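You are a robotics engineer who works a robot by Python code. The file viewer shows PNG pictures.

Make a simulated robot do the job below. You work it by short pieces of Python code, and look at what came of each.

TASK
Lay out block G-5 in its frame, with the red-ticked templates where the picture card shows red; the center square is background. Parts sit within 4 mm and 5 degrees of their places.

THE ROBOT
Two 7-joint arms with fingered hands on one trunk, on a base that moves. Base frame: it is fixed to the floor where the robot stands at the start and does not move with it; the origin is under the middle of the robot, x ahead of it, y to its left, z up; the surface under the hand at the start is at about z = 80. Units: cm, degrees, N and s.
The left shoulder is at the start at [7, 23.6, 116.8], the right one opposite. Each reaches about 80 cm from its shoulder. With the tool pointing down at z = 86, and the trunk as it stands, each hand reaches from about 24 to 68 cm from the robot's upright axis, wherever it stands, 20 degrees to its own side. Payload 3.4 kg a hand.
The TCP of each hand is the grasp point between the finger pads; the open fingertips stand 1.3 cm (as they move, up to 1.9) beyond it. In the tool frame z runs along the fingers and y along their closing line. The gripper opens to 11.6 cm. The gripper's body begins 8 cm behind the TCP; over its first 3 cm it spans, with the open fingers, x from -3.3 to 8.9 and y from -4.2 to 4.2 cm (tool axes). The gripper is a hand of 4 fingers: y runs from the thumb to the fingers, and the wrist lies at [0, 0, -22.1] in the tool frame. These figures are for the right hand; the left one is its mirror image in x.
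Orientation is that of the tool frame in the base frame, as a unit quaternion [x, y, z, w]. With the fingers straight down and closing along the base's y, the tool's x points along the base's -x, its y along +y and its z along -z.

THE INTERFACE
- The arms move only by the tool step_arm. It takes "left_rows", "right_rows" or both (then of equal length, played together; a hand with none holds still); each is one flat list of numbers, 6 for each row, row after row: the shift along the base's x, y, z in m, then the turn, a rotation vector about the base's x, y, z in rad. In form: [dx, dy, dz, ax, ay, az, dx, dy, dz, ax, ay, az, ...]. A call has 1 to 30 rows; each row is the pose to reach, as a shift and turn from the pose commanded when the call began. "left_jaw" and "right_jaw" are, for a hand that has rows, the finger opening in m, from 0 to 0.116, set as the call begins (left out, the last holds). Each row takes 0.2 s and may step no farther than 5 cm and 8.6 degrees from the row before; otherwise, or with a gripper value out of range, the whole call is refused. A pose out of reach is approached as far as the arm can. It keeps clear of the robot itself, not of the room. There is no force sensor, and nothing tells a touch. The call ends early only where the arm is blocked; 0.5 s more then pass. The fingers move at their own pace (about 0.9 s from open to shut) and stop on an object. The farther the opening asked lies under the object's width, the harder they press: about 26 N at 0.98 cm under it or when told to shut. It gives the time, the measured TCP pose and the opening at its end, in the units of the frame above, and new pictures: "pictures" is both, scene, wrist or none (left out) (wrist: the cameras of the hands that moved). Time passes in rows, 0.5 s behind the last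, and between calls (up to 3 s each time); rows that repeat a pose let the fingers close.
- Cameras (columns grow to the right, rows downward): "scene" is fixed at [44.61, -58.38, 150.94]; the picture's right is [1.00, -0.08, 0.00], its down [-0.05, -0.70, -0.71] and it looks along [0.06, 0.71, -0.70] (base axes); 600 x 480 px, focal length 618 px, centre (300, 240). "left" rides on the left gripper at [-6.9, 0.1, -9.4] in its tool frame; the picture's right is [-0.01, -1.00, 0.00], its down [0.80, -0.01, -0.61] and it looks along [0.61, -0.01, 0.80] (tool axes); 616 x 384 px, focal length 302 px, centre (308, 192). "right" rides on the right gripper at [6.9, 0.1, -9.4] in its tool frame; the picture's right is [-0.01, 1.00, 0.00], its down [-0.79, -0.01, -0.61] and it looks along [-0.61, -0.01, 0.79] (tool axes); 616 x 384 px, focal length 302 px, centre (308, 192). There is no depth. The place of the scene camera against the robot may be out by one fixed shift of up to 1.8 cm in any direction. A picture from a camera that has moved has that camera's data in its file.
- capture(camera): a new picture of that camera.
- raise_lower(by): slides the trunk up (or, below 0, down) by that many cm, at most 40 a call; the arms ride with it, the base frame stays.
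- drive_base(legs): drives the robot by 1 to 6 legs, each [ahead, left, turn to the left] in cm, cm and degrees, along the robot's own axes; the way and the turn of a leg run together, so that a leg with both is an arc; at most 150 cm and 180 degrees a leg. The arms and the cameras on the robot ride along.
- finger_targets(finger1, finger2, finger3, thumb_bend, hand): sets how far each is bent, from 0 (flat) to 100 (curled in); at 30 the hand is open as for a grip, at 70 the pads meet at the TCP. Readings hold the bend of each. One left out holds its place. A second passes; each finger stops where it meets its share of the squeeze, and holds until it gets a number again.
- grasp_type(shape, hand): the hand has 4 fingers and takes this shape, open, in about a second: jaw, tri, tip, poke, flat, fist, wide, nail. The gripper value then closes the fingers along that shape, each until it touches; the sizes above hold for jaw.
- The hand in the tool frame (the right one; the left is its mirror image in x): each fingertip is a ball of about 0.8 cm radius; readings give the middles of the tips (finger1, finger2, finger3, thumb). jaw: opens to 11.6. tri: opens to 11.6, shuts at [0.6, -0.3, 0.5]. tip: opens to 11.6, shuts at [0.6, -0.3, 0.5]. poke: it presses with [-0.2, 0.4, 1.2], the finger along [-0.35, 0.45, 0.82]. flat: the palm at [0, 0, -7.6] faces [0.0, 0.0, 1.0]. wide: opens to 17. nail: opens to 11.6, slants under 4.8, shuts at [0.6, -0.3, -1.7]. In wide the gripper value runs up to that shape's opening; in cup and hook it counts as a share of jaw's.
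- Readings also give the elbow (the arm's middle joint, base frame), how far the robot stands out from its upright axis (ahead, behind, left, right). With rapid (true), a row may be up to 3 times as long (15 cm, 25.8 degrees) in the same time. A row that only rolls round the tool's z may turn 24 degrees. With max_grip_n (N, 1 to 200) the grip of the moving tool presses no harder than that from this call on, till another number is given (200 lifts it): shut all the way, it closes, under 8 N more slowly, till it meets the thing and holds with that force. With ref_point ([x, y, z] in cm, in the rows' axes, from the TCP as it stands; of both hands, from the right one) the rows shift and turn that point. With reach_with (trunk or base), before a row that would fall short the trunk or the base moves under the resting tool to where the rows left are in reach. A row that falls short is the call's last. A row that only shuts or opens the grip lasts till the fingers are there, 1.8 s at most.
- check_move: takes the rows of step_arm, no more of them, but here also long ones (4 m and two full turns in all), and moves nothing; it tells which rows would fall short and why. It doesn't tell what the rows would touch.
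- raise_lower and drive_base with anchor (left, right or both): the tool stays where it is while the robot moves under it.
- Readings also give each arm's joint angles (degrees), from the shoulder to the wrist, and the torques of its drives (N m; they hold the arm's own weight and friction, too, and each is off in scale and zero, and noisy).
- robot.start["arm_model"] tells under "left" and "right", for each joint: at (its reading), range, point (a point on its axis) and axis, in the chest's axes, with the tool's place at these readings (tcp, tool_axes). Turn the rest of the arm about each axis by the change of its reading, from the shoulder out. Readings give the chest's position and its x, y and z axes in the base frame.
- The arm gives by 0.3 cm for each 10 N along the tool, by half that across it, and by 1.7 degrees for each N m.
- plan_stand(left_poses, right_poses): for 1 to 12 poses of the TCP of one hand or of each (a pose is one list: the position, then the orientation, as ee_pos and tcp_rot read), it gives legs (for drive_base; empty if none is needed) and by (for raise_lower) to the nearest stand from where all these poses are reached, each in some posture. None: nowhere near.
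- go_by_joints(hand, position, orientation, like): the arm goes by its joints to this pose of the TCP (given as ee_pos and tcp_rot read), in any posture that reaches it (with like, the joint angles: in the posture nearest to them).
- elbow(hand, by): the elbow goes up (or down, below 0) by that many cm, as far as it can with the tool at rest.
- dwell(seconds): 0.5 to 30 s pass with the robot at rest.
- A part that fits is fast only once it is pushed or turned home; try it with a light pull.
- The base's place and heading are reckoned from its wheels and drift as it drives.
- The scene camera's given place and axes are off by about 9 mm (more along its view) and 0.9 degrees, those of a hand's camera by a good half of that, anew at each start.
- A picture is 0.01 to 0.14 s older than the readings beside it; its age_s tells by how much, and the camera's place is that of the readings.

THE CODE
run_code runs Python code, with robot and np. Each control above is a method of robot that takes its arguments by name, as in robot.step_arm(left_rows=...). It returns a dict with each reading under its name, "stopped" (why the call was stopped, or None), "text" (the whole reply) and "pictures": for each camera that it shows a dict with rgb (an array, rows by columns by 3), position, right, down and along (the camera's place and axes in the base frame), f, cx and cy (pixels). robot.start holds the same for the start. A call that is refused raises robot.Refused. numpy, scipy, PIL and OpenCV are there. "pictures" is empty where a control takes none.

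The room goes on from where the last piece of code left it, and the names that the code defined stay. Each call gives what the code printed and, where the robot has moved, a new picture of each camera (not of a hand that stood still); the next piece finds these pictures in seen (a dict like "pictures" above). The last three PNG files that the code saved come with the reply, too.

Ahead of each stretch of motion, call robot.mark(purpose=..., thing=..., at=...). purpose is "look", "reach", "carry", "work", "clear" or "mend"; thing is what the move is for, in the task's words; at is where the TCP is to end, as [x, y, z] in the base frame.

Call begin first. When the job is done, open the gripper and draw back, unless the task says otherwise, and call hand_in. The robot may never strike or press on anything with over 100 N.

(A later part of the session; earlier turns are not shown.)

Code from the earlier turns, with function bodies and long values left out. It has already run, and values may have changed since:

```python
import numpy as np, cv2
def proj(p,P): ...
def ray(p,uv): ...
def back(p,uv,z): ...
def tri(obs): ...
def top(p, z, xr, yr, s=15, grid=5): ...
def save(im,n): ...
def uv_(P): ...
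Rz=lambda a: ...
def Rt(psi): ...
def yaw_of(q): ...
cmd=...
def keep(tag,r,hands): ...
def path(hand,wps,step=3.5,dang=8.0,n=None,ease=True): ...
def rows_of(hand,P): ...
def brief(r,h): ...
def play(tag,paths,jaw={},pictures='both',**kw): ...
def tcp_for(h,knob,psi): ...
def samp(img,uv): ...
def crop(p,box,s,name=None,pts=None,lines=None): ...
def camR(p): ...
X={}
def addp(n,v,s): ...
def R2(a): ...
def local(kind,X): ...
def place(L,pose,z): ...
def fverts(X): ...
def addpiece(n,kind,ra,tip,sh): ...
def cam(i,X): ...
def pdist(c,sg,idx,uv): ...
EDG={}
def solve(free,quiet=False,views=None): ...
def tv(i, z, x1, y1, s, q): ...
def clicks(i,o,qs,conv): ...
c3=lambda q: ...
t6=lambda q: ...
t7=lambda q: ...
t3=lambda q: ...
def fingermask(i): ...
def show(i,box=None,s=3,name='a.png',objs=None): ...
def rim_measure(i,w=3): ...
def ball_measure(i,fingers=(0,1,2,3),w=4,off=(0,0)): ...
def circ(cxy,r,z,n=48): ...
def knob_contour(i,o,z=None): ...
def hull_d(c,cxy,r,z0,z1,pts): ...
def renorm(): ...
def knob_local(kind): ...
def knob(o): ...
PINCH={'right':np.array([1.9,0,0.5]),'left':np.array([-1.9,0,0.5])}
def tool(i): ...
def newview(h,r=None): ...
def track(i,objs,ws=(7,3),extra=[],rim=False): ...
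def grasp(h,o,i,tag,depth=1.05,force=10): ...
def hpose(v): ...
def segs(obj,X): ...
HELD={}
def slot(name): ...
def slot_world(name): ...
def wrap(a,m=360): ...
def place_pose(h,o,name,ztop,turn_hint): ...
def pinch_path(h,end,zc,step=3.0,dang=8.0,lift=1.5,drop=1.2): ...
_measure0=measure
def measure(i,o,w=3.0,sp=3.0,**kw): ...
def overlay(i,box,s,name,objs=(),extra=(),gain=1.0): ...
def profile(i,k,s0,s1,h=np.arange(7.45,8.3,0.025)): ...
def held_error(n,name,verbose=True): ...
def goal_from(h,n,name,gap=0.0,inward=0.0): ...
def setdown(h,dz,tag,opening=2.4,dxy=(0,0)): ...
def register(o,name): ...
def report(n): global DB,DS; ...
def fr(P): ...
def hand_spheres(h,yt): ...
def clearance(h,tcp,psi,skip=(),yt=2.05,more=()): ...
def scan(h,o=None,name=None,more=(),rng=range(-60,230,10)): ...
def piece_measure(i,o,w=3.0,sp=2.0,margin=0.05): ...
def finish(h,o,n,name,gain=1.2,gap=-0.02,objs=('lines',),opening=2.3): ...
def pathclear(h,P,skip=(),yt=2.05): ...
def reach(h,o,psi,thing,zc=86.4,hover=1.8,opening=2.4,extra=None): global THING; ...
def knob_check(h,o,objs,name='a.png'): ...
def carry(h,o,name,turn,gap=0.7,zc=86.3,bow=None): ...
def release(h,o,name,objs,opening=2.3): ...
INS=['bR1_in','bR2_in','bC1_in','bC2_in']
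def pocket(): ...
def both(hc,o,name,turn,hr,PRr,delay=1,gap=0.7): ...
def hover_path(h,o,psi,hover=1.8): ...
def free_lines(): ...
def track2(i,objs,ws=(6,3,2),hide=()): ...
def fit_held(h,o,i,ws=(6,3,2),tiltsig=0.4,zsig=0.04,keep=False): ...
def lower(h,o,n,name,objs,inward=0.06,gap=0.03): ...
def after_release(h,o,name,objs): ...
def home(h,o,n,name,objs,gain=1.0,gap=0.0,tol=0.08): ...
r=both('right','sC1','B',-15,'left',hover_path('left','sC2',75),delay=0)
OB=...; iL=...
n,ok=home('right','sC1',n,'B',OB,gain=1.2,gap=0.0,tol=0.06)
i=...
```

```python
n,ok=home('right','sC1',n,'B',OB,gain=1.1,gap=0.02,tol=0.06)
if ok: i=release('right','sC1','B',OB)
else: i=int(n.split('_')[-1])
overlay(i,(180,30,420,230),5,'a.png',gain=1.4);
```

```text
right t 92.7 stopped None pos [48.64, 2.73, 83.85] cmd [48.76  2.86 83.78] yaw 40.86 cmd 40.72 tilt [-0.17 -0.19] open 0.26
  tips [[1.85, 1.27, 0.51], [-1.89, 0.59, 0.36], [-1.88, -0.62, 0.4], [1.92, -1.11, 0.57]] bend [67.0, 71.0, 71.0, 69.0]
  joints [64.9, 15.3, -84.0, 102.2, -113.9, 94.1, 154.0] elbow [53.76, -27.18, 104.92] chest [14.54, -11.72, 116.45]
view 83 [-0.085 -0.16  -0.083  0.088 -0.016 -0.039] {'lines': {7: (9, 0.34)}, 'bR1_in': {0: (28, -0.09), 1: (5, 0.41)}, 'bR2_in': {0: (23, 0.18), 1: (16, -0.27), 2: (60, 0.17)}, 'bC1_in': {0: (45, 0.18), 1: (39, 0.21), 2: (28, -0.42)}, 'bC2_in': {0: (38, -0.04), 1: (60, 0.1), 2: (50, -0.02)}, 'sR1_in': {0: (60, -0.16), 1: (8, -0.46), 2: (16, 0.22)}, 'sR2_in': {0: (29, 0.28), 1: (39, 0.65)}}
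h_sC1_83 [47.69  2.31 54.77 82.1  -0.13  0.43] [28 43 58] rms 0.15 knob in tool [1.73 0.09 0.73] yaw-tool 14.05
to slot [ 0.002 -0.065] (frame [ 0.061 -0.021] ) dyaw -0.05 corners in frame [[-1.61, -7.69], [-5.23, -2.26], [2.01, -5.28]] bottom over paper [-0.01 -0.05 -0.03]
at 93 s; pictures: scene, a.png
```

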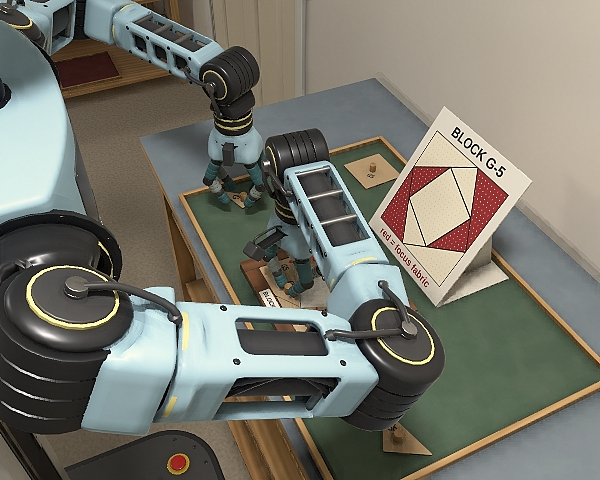

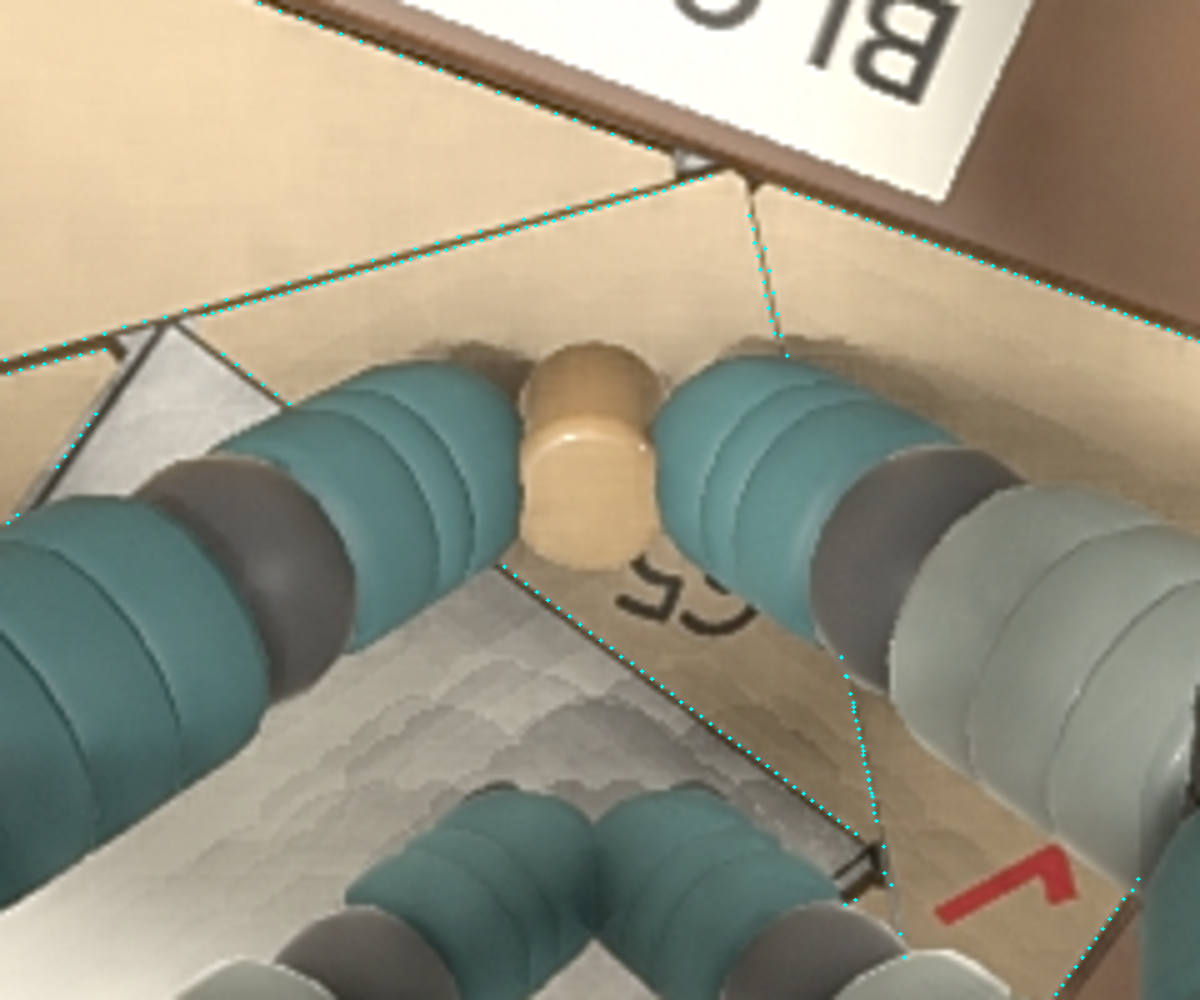

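```python
i=release('right','sC1','B',OB); overlay(i,(180,30,420,230),4,'b.png',gain=1.4)
THING='second plain small template'
robot.mark(purpose='reach',thing=THING,at=[float(x) for x in (cmd['left'][0]-[0,0,1.8]).round(1)])
r=grasp('left','sC2',iL,'gripS4',depth=1.1)
i=newview('left'); n=fit_held('left','sC2',i,ws=(8,3,2),tiltsig=0.2,zsig=0.02); print(tool(i)[0],X['sC2'])
kn=HELD['left'][1]+HELD['left'][0].apply(np.r_[knob_local('small'),1.05])
if np.linalg.norm(kn-PINCH['left'])<0.45:
    p0,y0=cmd['right']; rest=np.r_[X['frame'][:2]+R2(X['frame'][2])@[24,-9],97,40]
    PR=np.vstack([[np.r_[p0+[0,0,dz],y0] for dz in(0.6,1.8,3.4)]])
    s=np.cumsum([0.5]+[1]*8+[0.7,0.4]); s/=s[-1]; a=PR[-1]
    PR=np.vstack([PR,[np.r_[a[:2]+f_*(rest[:2]-a[:2]),a[2]+(rest[2]-a[2])*np.sin(f_*np.pi/2),a[3]+f_*(rest[3]-a[3])] for f_ in s]])
    r=both('left','sC2','T',106,'right',PR,delay=0)
    if r:
        OB=['lines']+INS+['sR1_in','sR2_in','sC1_in']
        iR=newview('right')
        i=newview('left'); track2(i,OB,hide=('T',)); n=fit_held('left','sC2',i); held_error(n,'T'); print(tool(i)[0])
        overlay(i,(60,0,616,330),3,'a.png',gain=1.3);
```

```text
right t 93.8 stopped None pos [48.73, 2.76, 83.77] cmd [48.76  2.86 83.78] yaw 40.86 cmd 40.72 tilt [-0.17 -0.19] open 2.52
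  tips [[1.88, 1.91, 0.49], [-1.9, 1.8, 0.34], [-1.89, -1.86, 0.39], [1.92, -2.04, 0.4]] bend [62.0, 63.0, 63.0, 61.0]
  joints [64.8, 15.3, -84.0, 102.1, -113.9, 94.0, 154.0] elbow [53.76, -27.18, 104.92] chest [14.53, -11.72, 116.45]
view 85 [-0.112 -0.214 -0.109  0.052 -0.024 -0.042] {'lines': {7: (20, 0.28)}, 'bR1_in': {0: (10, -0.14), 1: (9, 0.24)}, 'bR2_in': {0: (17, 0.4), 1: (15, 0.49), 2: (60, 0.26)}, 'bC1_in': {0: (53, 0.12), 1: (51, 0.17), 2: (33, -0.27)}, 'bC2_in': {0: (37, -0.01), 1: (60, 0.12), 2: (49, -0.02)}, 'sR1_in': {0: (60, -0.14), 1: (10, 1.13), 2: (16, 0.14)}, 'sR2_in': {0: (35, 0.36), 1: (46, 0.59), 2: (5, 0.82)}}
sC1_in B off nominal (frame axes) [-0.072 -0.114] deg 0.10 [[-1.6, -7.7], [-5.22, -2.28], [2.02, -5.29]]
rms 0.51 [34 40 58]
pocket edges beyond the printed line (tip end, short end) {'R': array([0.027, 0.199]), 'L': array([0.106, 0.128]), 'B': array([0.155, 0.146])}
shift [ 0.05  0.14 -1.79]
left t 94.8 stopped None pos [40.46, 23.02, 82.59] cmd [40.46 22.99 82.52] yaw 75.21 cmd 75.00 tilt [-0.18 -0.14] open 2.36
  tips [[-1.93, 1.89, 0.38], [1.89, 2.0, 0.55], [1.94, -1.91, 0.51], [-1.88, -2.02, 0.46]] bend [62.0, 62.0, 62.0, 61.0]
  joints [58.5, 67.9, -79.2, 126.1, -110.3, 81.9, 23.7] elbow [15.12, 39.42, 110.0] chest [14.53, -11.72, 116.45]
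left t 96.3 stopped None pos [40.51, 23.03, 82.57] cmd [40.46 22.99 82.52] yaw 75.21 cmd 75.00 tilt [-0.18 -0.14] open 0.15
  tips [[-1.9, 1.23, 0.59], [1.89, 0.67, 0.41], [1.93, -0.49, 0.33], [-1.83, -0.94, 0.46]] bend [67.0, 71.0, 72.0, 69.0]
  joints [58.5, 67.8, -79.3, 126.0, -110.3, 81.9, 23.7] elbow [15.04, 39.3, 109.96] chest [14.54, -11.72, 116.45]
h_sC2_87 [ 40.4   25.25 130.69  80.94   0.1   -0.06] [38 60 25] rms 0.10 knob in tool [-1.88  0.13  0.6 ] yaw-tool 55.48
[40.534 22.943 82.6  ] [ 40.434  25.16  128.938]
20 [ 60.526   3.707  84.48  179.241] hands apart 21.8 {'frame': 1.0, 'bR1_in': 1.9, 'bC1_in': 1.4, 'sR2_in': 1.5} {'frame': 0.9, 'bR2_in': 1.2, 'sC1_in': 0.6} every row is in reach
left t 101.6 stopped None pos [60.29, 3.65, 84.52] cmd [60.53  3.71 84.48] yaw 179.20 cmd 179.24 tilt [0. 0.] open 0.14
  tips [[-1.93, 1.17, 0.49], [1.87, 0.63, 0.34], [1.93, -0.49, 0.33], [-1.83, -0.94, 0.46]] bend [67.0, 71.0, 72.0, 69.0]
  joints [65.8, 8.5, -74.8, 76.0, -116.1, 94.3, 132.3] elbow [36.14, 23.04, 105.72] chest [14.69, -11.93, 116.19]
right t 101.6 stopped None pos [53.19, -23.12, 96.96] cmd [ 53.25 -23.    97.  ] yaw 40.24 cmd 40.00 tilt [0. 0.] open 2.51
  tips [[1.88, 1.91, 0.49], [-1.84, 1.98, 0.34], [-1.89, -1.86, 0.39], [1.92, -2.04, 0.4]] bend [62.0, 62.0, 62.0, 61.0]
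  joints [68.0, 74.4, -60.2, 139.6, -87.5, 100.0, 133.8] elbow [46.94, -52.38, 113.82] chest [14.69, -11.93, 116.19]
view 90 [ 0.332 -0.01   0.014  0.09   0.026 -0.037] {'bR1_in': {0: (46, -0.02), 1: (27, 0.66), 2: (34, -0.09)}, 'bC1_in': {0: (42, 0.1), 1: (22, 0.01), 2: (31, 0.12)}, 'sR1_in': {1: (18, 0.29), 2: (60, 0.35)}, 'sR2_in': {0: (28, -0.1), 1: (15, 0.96)}}
h_sC2_90 [  58.34    3.07 -123.98   82.69    0.82    0.2 ] [33 60 22] rms 0.16 knob in tool [-1.85  0.13  0.68] yaw-tool 56.85
to slot [-0.01 -0.05] (frame [ 0.043 -0.028] ) dyaw -1.29 corners in frame [[1.46, 7.74], [5.19, 2.4], [-2.1, 5.26]] bottom over paper [0.57 0.51 0.62]
[60.511  3.737 84.431]
at 102 s; pictures: scene, right, left, b.png, a.png
```

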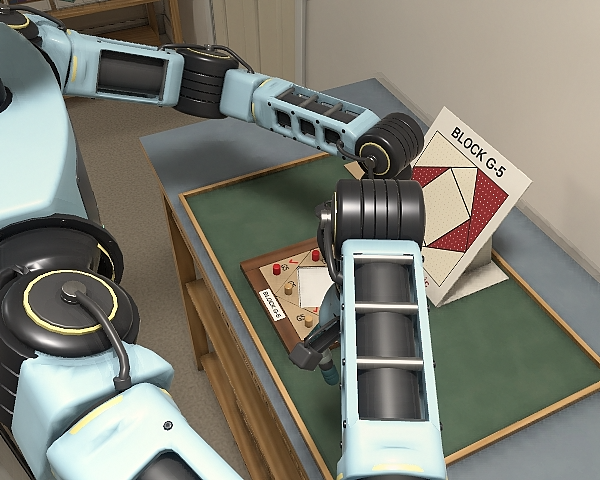

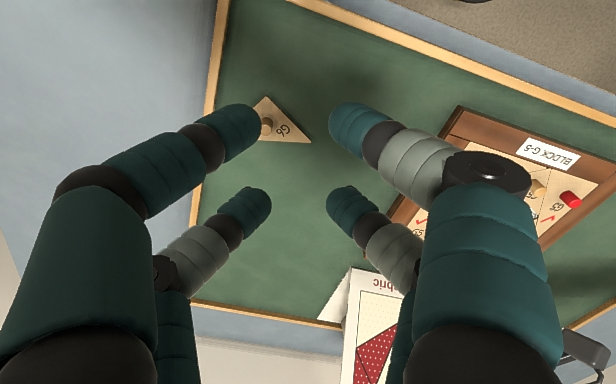

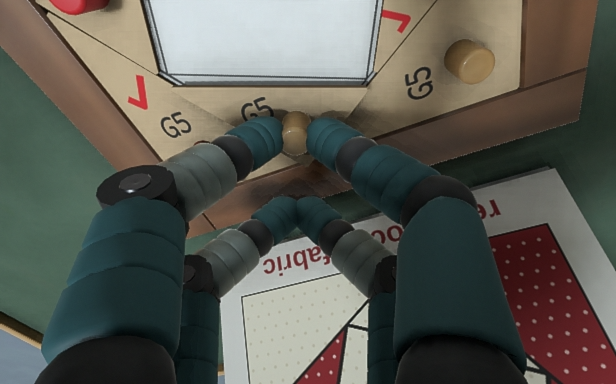

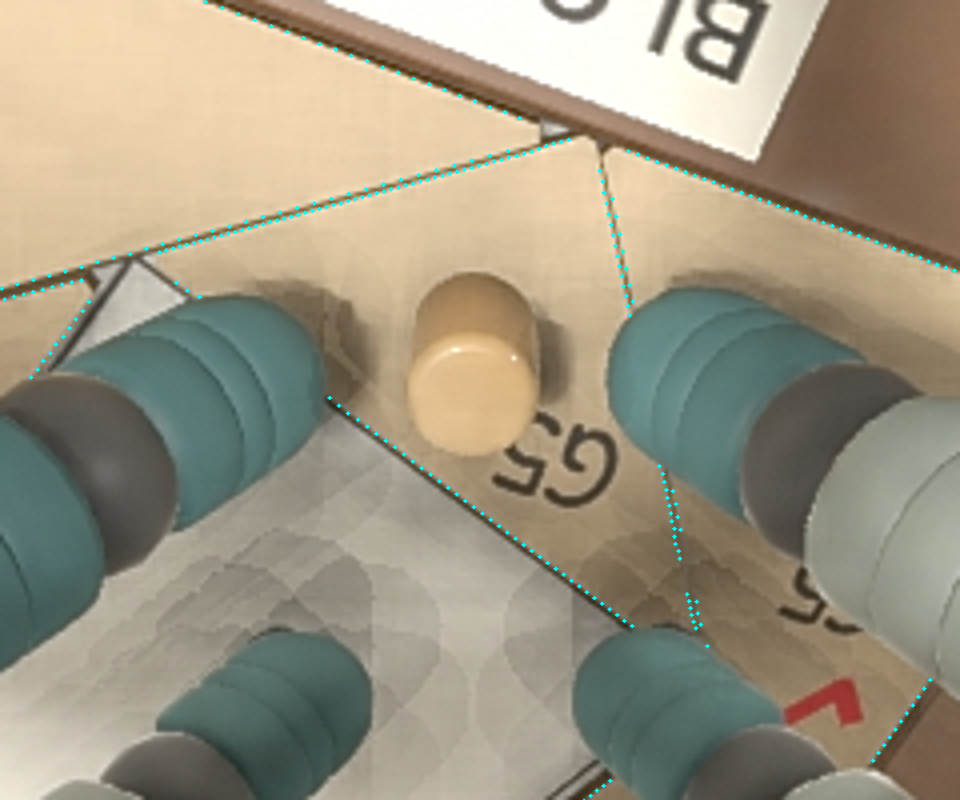

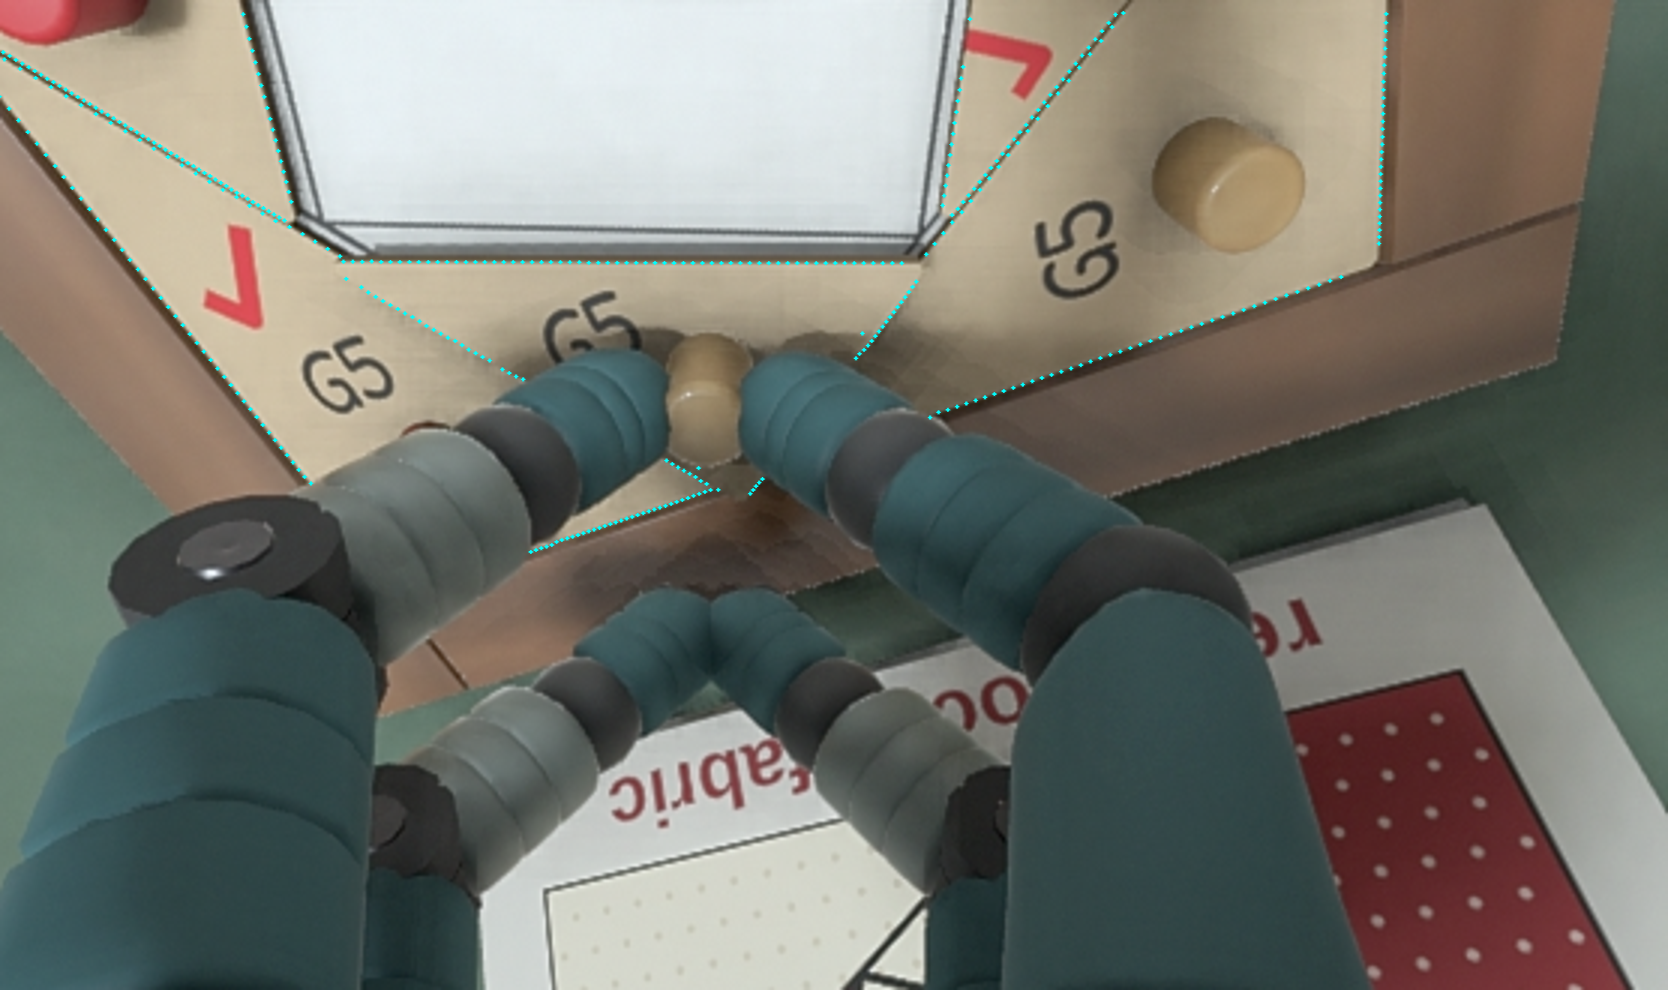

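```python
def free_lines(): return [4,5,6,7]
_t2=track2
def track2(i,objs,ws=(6,3,2),hide=()):
    _t2(i,[o for o in objs if o!='lines'],ws,hide)
    fl=[k for k in (4,5,6,7) if 'TRBL'[(k-3)%4] not in hide]
    _measure0(i,'lines',1.2,3.0,which=fl); solve(['v%d'%i],quiet=True,views=[i]); idx,uv=EDG[(i,'lines')]
    if len(idx):
        d=pdist(cam(i,X),segs('lines',X),idx,uv); print('  lines',{int(k):(int((idx==k).sum()),round(float(d[idx==k].mean()),2)) for k in set(idx)})
track2(i,OB,ws=(2,)); n=fit_held('left','sC2',i); held_error(n,'T')
i,n=lower('left','sC2',n,'T',OB,inward=0.03)
overlay(i,(120,40,420,200),6,'a.png',gain=1.4);
```

```text
view 90 [ 0.332 -0.01   0.014  0.09   0.026 -0.037] {'bR1_in': {0: (46, -0.02), 1: (27, 0.66), 2: (34, -0.09)}, 'bC1_in': {0: (42, 0.1), 1: (22, 0.01), 2: (31, 0.12)}, 'sR1_in': {1: (18, 0.29), 2: (60, 0.35)}, 'sR2_in': {0: (28, -0.1), 1: (15, 0.96)}}
  lines {4: (11, 0.16), 6: (11, 0.76), 7: (40, -0.15)}
h_sC2_90 [  58.34    3.07 -123.96   82.68    0.89    0.03] [34 60 22] rms 0.13 knob in tool [-1.85  0.14  0.7 ] yaw-tool 56.90
to slot [-0.011 -0.053] (frame [ 0.045 -0.03 ] ) dyaw -1.32 corners in frame [[1.46, 7.75], [5.19, 2.4], [-2.11, 5.26]] bottom over paper [0.56 0.48 0.6 ]
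left t 102.5 stopped None pos [60.41, 3.58, 83.93] cmd [60.47  3.6  83.95] yaw 178.05 cmd 177.92 tilt [-0.11  0.12] open 0.14
  tips [[-1.93, 1.17, 0.49], [1.87, 0.63, 0.34], [1.93, -0.49, 0.33], [-1.83, -0.94, 0.46]] bend [67.0, 71.0, 72.0, 69.0]
  joints [65.5, 8.2, -75.3, 75.5, -116.3, 93.8, 131.3] elbow [36.16, 22.27, 105.56] chest [14.69, -11.94, 116.19]
view 92 [ 0.286 -0.011  0.093  0.053  0.051  0.001] {'bR1_in': {0: (43, 0.02), 1: (47, 0.7), 2: (43, -0.03)}, 'bC1_in': {0: (42, 0.16), 1: (29, -0.04), 2: (30, 0.1)}, 'sR1_in': {1: (19, 0.27), 2: (60, 0.42)}, 'sR2_in': {0: (28, -0.14), 1: (17, 1.01)}}
  lines {4: (12, 0.22), 6: (11, 0.81)}
h_sC2_92 [  58.3     2.96 -124.93   82.18    0.96    0.08] [25 60 22] rms 0.09 knob in tool [-1.85  0.13  0.7 ] yaw-tool 56.96
to slot [0.024 0.063] (frame [-0.051  0.045] ) dyaw -0.34 corners in frame [[1.59, 7.66], [5.23, 2.26], [-2.02, 5.24]] bottom over paper [ 0.07 -0.01  0.12]
at 103 s; pictures: scene, left, a.png
```

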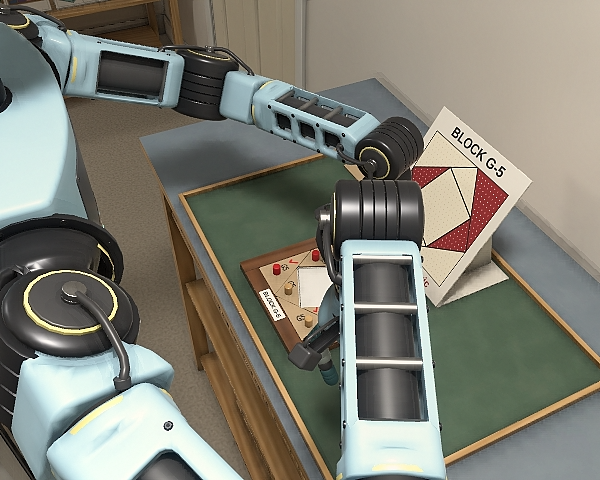

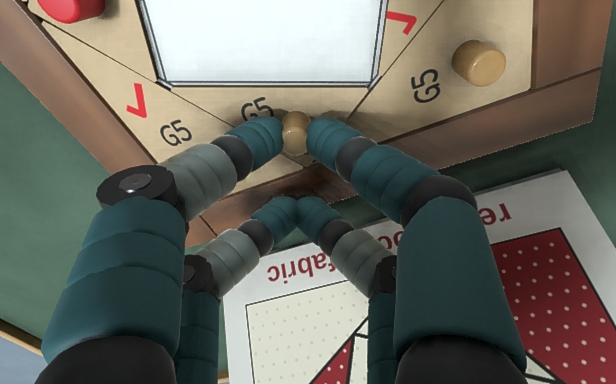

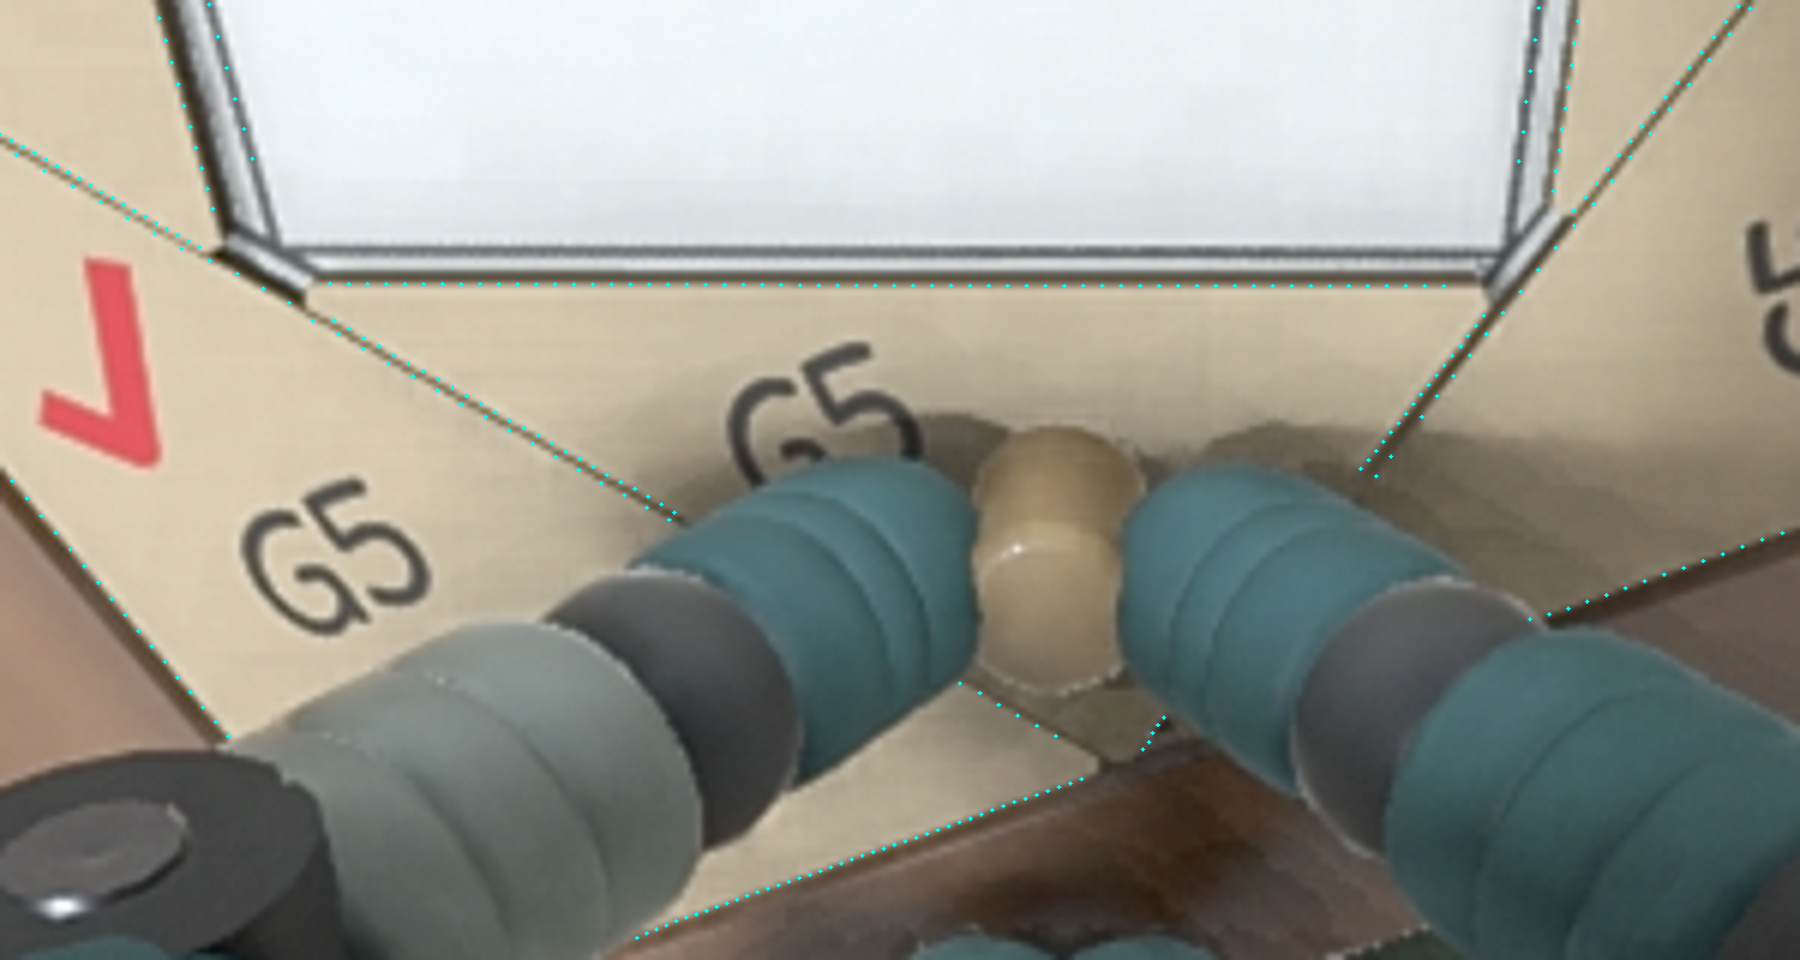

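```python
i=release('left','sC2','T',OB); overlay(i,(120,0,420,200),5,'a.png',gain=1.3); iT=i
def bowed(h,P,bow):
    P=P.copy(); pin=np.array([p[:3]+Rt(p[3]).apply(PINCH[h]) for p in P]); s=np.clip(np.linalg.norm(pin[:,:2]-pin[0,:2],axis=1)/np.linalg.norm(pin[-1,:2]-pin[0,:2]),0,1)
    P[:,:2]+=np.outer(np.sin(np.pi*s),R2(X['frame'][2])@np.array(bow)); return P
for psi in(124,118):
  for bow in((-4,-5),(-5,-6),(-6,-7)):
    P=bowed('left',pinch_path('left',np.r_[tcp_for('left',[*knob('sq1'),X['zt'][0]+2.85],psi),psi],86.4,lift=0.8,step=2.6),bow)
    print(psi,bow,len(P),pathclear('left',P),np.linalg.norm(np.diff(P[:,:3],axis=0),axis=1).max())
scan('left',name='C',rng=range(84,120,3)); scan('left','sq1',rng=range(110,140,3))
```

```text
left t 103.7 stopped None pos [60.4, 3.58, 83.92] cmd [60.47  3.6  83.95] yaw 178.05 cmd 177.92 tilt [-0.11  0.12] open 2.36
  tips [[-1.89, 2.0, 0.52], [1.89, 1.89, 0.44], [1.86, -1.85, 0.49], [-1.78, -2.03, 0.54]] bend [61.0, 63.0, 62.0, 62.0]
  joints [65.5, 8.2, -75.3, 75.6, -116.3, 93.8, 131.3] elbow [36.16, 22.27, 105.56] chest [14.69, -11.94, 116.19]
view 94 [ 0.286  0.012  0.105  0.047  0.051 -0.006] {'bR1_in': {0: (40, 0.02), 1: (48, 0.49), 2: (59, -0.04)}, 'bC1_in': {0: (42, 0.17), 1: (33, -0.03), 2: (31, 0.1)}, 'sR1_in': {1: (20, 0.29), 2: (60, 0.44)}, 'sR2_in': {0: (28, -0.15), 1: (16, 1.03)}}
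  lines {4: (12, 0.2), 6: (11, 0.81)}
sC2_in T off nominal (frame axes) [0.057 0.027] deg 0.34 [[1.57, 7.62], [5.22, 2.21], [-2.03, 5.19]]
rms 0.37 [41 60 27]
pocket edges beyond the printed line (tip end, short end) {'R': array([0.027, 0.199]), 'L': array([0.106, 0.128]), 'B': array([0.155, 0.146]), 'T': array([0.091, 0.048])}
124 (-4, -5) 16 {'frame': 1.1, 'tray': 2.2, 'sq1': 1.2, 'bR1_in': 1.4, 'bC1_in': 1.5, 'sC2_in': 0.6} 3.08540200963599
124 (-5, -6) 16 {'frame': 1.1, 'tray': 2.2, 'sq1': 1.2, 'bR1_in': 1.4, 'bC1_in': 1.5, 'sR2_in': 2.5, 'sC2_in': 0.6} 3.3691526329160753
124 (-6, -7) 16 {'frame': 1.1, 'tray': 2.2, 'sq1': 1.2, 'bR1_in': 1.4, 'bC1_in': 1.5, 'sR2_in': 2.2, 'sC2_in': 0.6} 3.671649246381246
118 (-4, -5) 16 {'frame': 1.1, 'tray': 2.5, 'sq1': 1.2, 'bR1_in': 1.4, 'bC1_in': 1.5, 'sC2_in': 0.6} 3.070275186542399
118 (-5, -6) 16 {'frame': 1.1, 'tray': 2.5, 'sq1': 1.2, 'bR1_in': 1.4, 'bC1_in': 1.5, 'sR2_in': 2.4, 'sC2_in': 0.6} 3.3548896146602316
118 (-6, -7) 16 {'frame': 1.1, 'tray': 2.5, 'sq1': 1.2, 'bR1_in': 1.4, 'bC1_in': 1.5, 'sR2_in': 2.1, 'sC2_in': 0.6} 3.658184488753857
left C 84:0.3sR1 87:0.5sR1 90:0.7sR1 93:0.9sR1 96:1.1sR1 99:1.3sR1 102:1.3sR1 105:1.0sR1 108:0.8sR1 111:0.6sR1 114:0.5sR1 117:0.3sR1
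left sq1 110:2.0 113:1.9 116:1.7 119:1.6 122:1.4tra 125:1.3tra 128:1.1tra 131:1.0tra 134:0.8tra 137:0.7tra
at 104 s; pictures: scene, left, a.png
```

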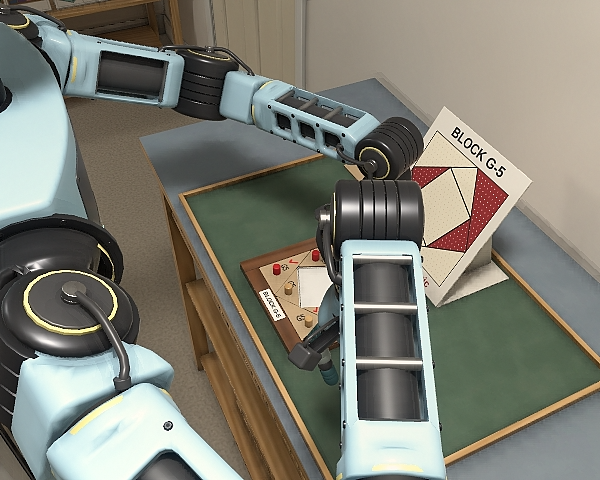

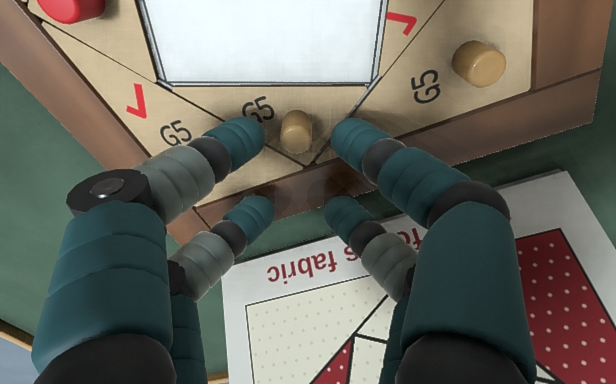

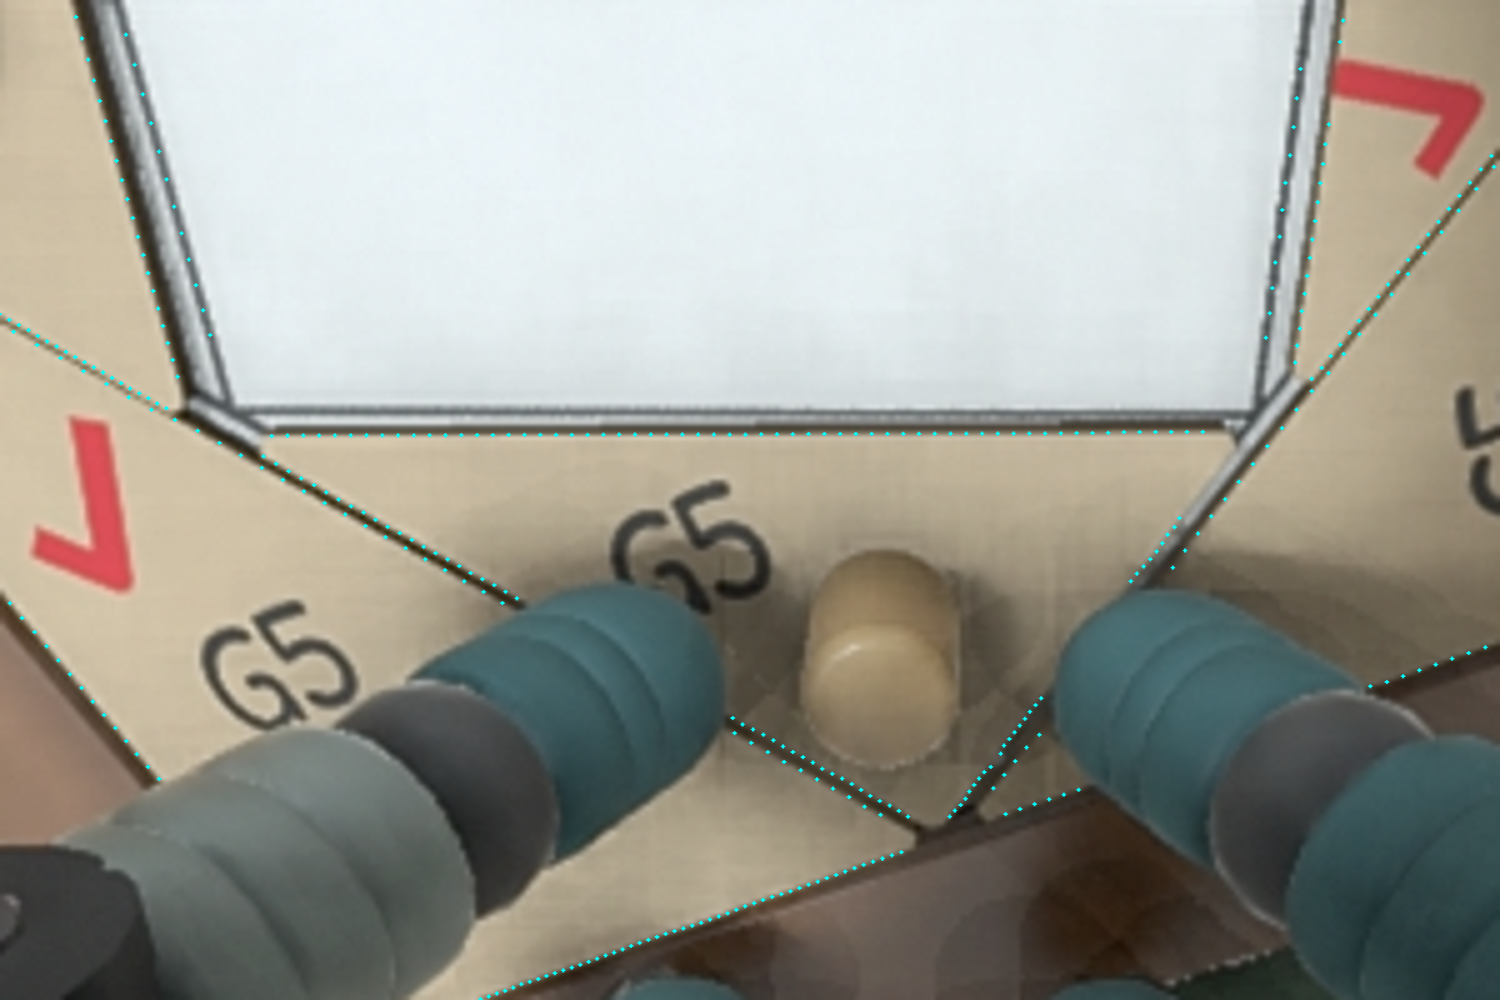

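```python
THING='center square template'; psi=124
t=tcp_for('left',[*knob('sq1'),X['zt'][0]+2.85],psi)
P=bowed('left',pinch_path('left',np.r_[t,psi],86.4,lift=0.8,step=2.6),(-4,-5))
txt=robot.check_move(left_rows=rows_of('left',P))['text']; print(txt)
if txt.startswith('every row'):
    robot.mark(purpose='reach',thing=THING,at=[float(x) for x in (t-[0,0,1.8]).round(1)])
    r=play('pre_sq',{'left':P},jaw={'left':2.4}); iL=knob_check('left','sq1',[],'a.png')
    print(X['sq'],X['sq1'])
```

```text
every row is in reach
left fingertips at the last pose, as now bent (base frame): [[63.2, 30.1, 83.9], [65.4, 27.0, 84.0], [68.6, 29.2, 83.9], [66.6, 32.3, 83.9]]
left t 107.8 stopped None pos [65.93, 29.56, 84.43] cmd [66.03 29.75 84.32] yaw 124.05 cmd 124.00 tilt [ 0.1  -0.05] open 2.41
  tips [[-1.89, 2.0, 0.52], [1.86, 2.02, 0.4], [1.87, -1.98, 0.51], [-1.78, -2.03, 0.54]] bend [62.0, 62.0, 62.0, 62.0]
  joints [74.7, 18.0, -74.3, 39.9, -107.5, 85.5, 34.7] elbow [35.65, 27.31, 109.63] chest [14.65, -11.96, 116.2]
view 96 [ 0.01   0.005  0.081  0.024  0.008 -0.049] {'sq1': ([22, 25, 34, 28], 0.14)}
[65.967 29.581 84.432] [66.03  29.754 84.317] knob top in tool [-2.008 -0.155  1.964]
[7.873] [64.969 31.33  23.441]
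at 108 s; pictures: scene, left, a.png
```

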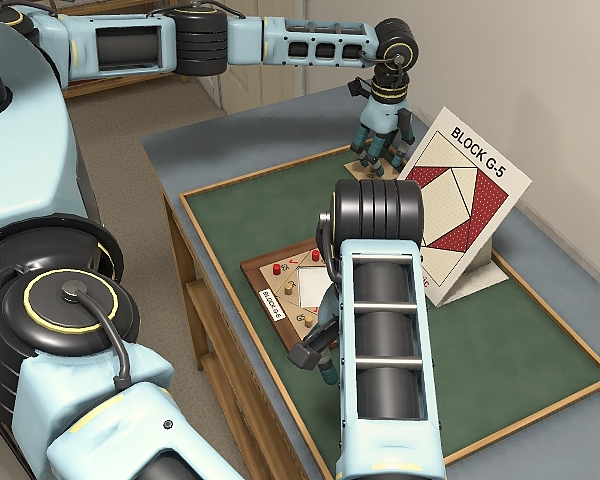

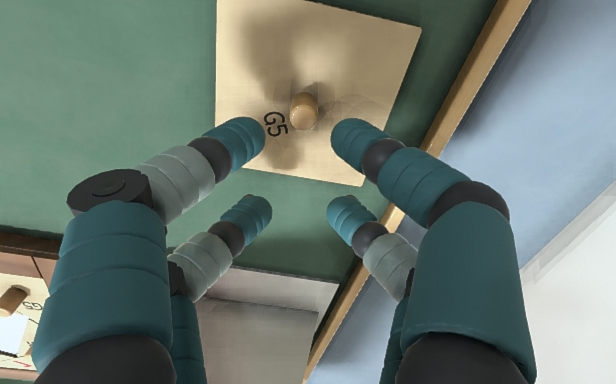

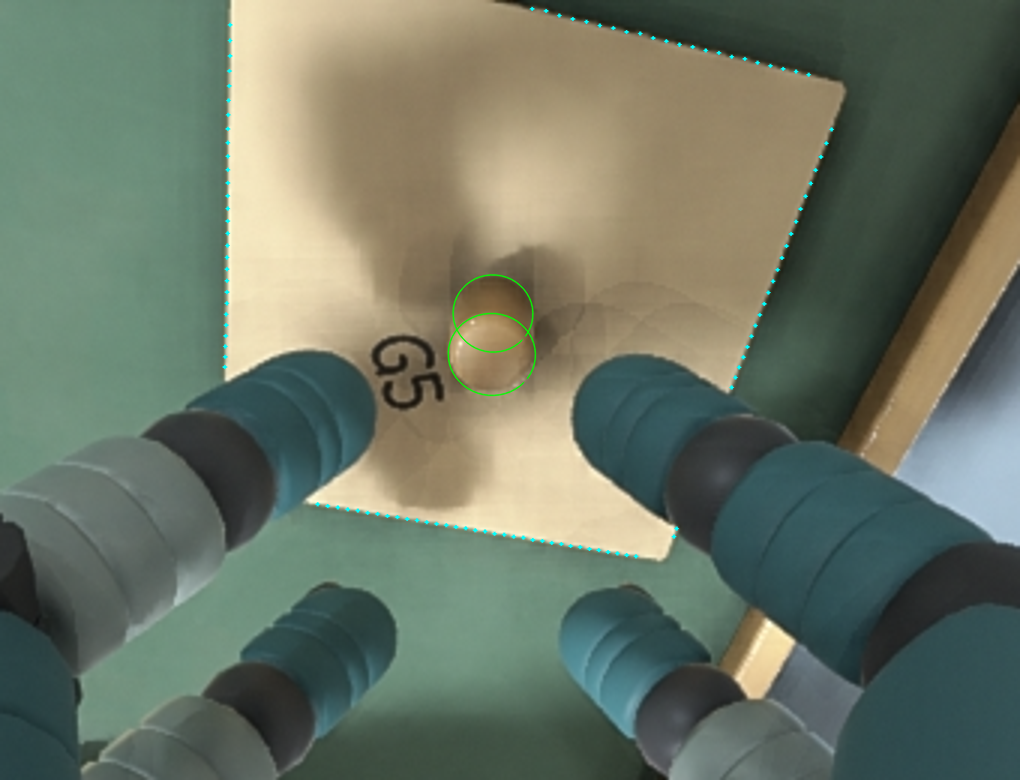

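```python
r=grasp('left','sq1',iL,'gripSq',depth=1.1)
i=newview('left'); n=fit_held('left','sq1',i,ws=(8,3,2),tiltsig=0.2,zsig=0.02); print(tool(i)[0],X['sq1'])
kn=HELD['left'][1]+HELD['left'][0].apply([0,0,1.05])
if np.linalg.norm(kn-PINCH['left'])<0.45:
    r=carry('left','sq1','C',-24,gap=0.65,zc=86.5,bow=(-3.5,-3.5))
    if r:
        OB=['lines']+INS+['sR1_in','sR2_in','sC1_in','sC2_in']
        i=newview('left'); track2(i,OB,hide=('T','R','B')); n=fit_held('left','sq1',i); held_error(n,'C'); print(tool(i)[0])
        overlay(i,(60,0,616,330),3,'a.png',gain=1.2);
```

```text
shift [ 0.07  0.18 -1.86]
left t 108.8 stopped None pos [65.99, 29.87, 82.5] cmd [66.1  29.93 82.45] yaw 124.05 cmd 124.00 tilt [ 0.05 -0.15] open 2.41
  tips [[-1.89, 2.0, 0.52], [1.86, 2.02, 0.4], [1.87, -1.98, 0.51], [-1.78, -2.03, 0.54]] bend [62.0, 62.0, 62.0, 62.0]
  joints [73.5, 16.0, -74.7, 35.5, -107.7, 83.0, 32.5] elbow [35.67, 26.2, 109.41] chest [14.65, -11.97, 116.2]
left t 110.3 stopped None pos [66.0, 29.88, 82.51] cmd [66.1  29.93 82.45] yaw 124.05 cmd 124.00 tilt [ 0.1  -0.05] open 0.57
  tips [[-1.9, 1.13, 0.36], [1.85, 0.56, 0.38], [1.87, -0.62, 0.32], [-1.77, -1.08, 0.41]] bend [68.0, 71.0, 71.0, 66.0]
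  joints [73.6, 16.0, -74.7, 35.5, -107.7, 83.0, 32.6] elbow [35.67, 26.2, 109.41] chest [14.65, -11.96, 116.2]
h_sq1_98 [65.01 31.4  23.13 80.95 -0.09  0.1 ] [47 35 26 43] rms 0.11 knob in tool [-1.85 -0.01  0.49] yaw-tool 258.97
[66.045 29.864 82.49 ] [64.969 31.33  23.441]
17 [53.303  0.805 84.316 99.472] every row is in reach {'frame': 0.8, 'tray': 2.1, 'bC1_in': 1.6, 'sR1_in': 0.9, 'sR2_in': 1.7} piece-card 3.3
left t 114.7 stopped None pos [53.2, 0.68, 84.35] cmd [53.3   0.8  84.32] yaw 99.41 cmd 99.47 tilt [ 0.09 -0.07] open 0.58
  tips [[-1.9, 1.13, 0.36], [1.85, 0.56, 0.38], [1.91, -0.55, 0.4], [-1.77, -1.08, 0.41]] bend [68.0, 71.0, 71.0, 66.0]
  joints [66.8, 15.0, -82.3, 96.2, -112.3, 93.3, 68.3] elbow [34.87, 25.19, 105.77] chest [14.64, -12.03, 116.21]
view 100 [ 0.153  0.052 -0.139  0.033 -0.045  0.094] {'bR1_in': {0: (15, -0.03), 1: (20, 0.42), 2: (30, -0.01)}, 'bR2_in': {1: (31, 0.11), 2: (41, 0.06)}, 'bC1_in': {0: (26, -0.0), 1: (31, 0.5)}, 'bC2_in': {0: (25, -0.12), 1: (20, 0.35), 2: (7, -0.04)}, 'sR1_in': {0: (16, -0.04), 1: (5, -1.45), 2: (5, 0.78)}, 'sR2_in': {0: (9, -1.24), 1: (23, 1.92)}, 'sC1_in': {0: (54, 0.59), 1: (47, 0.96), 2: (25, 0.2)}, 'sC2_in': {0: (21, 0.31), 2: (48, 0.37)}}
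h_sq1_100 [53.06  2.47 -2.22 82.91  0.49 -0.18] [46 29 16 44] rms 0.14 knob in tool [-1.82 -0.06  0.48] yaw-tool 258.48
to slot [-0.048  0.16 ] (frame [-0.167  0.013] ) dyaw 0.66 corners in frame [[-5.01, -2.07], [-1.89, 5.16], [5.34, 2.04], [2.22, -5.19]] bottom over paper [0.81 0.83 0.76 0.74]
[53.281  0.66  84.438]
at 115 s; pictures: scene, left, a.png
```

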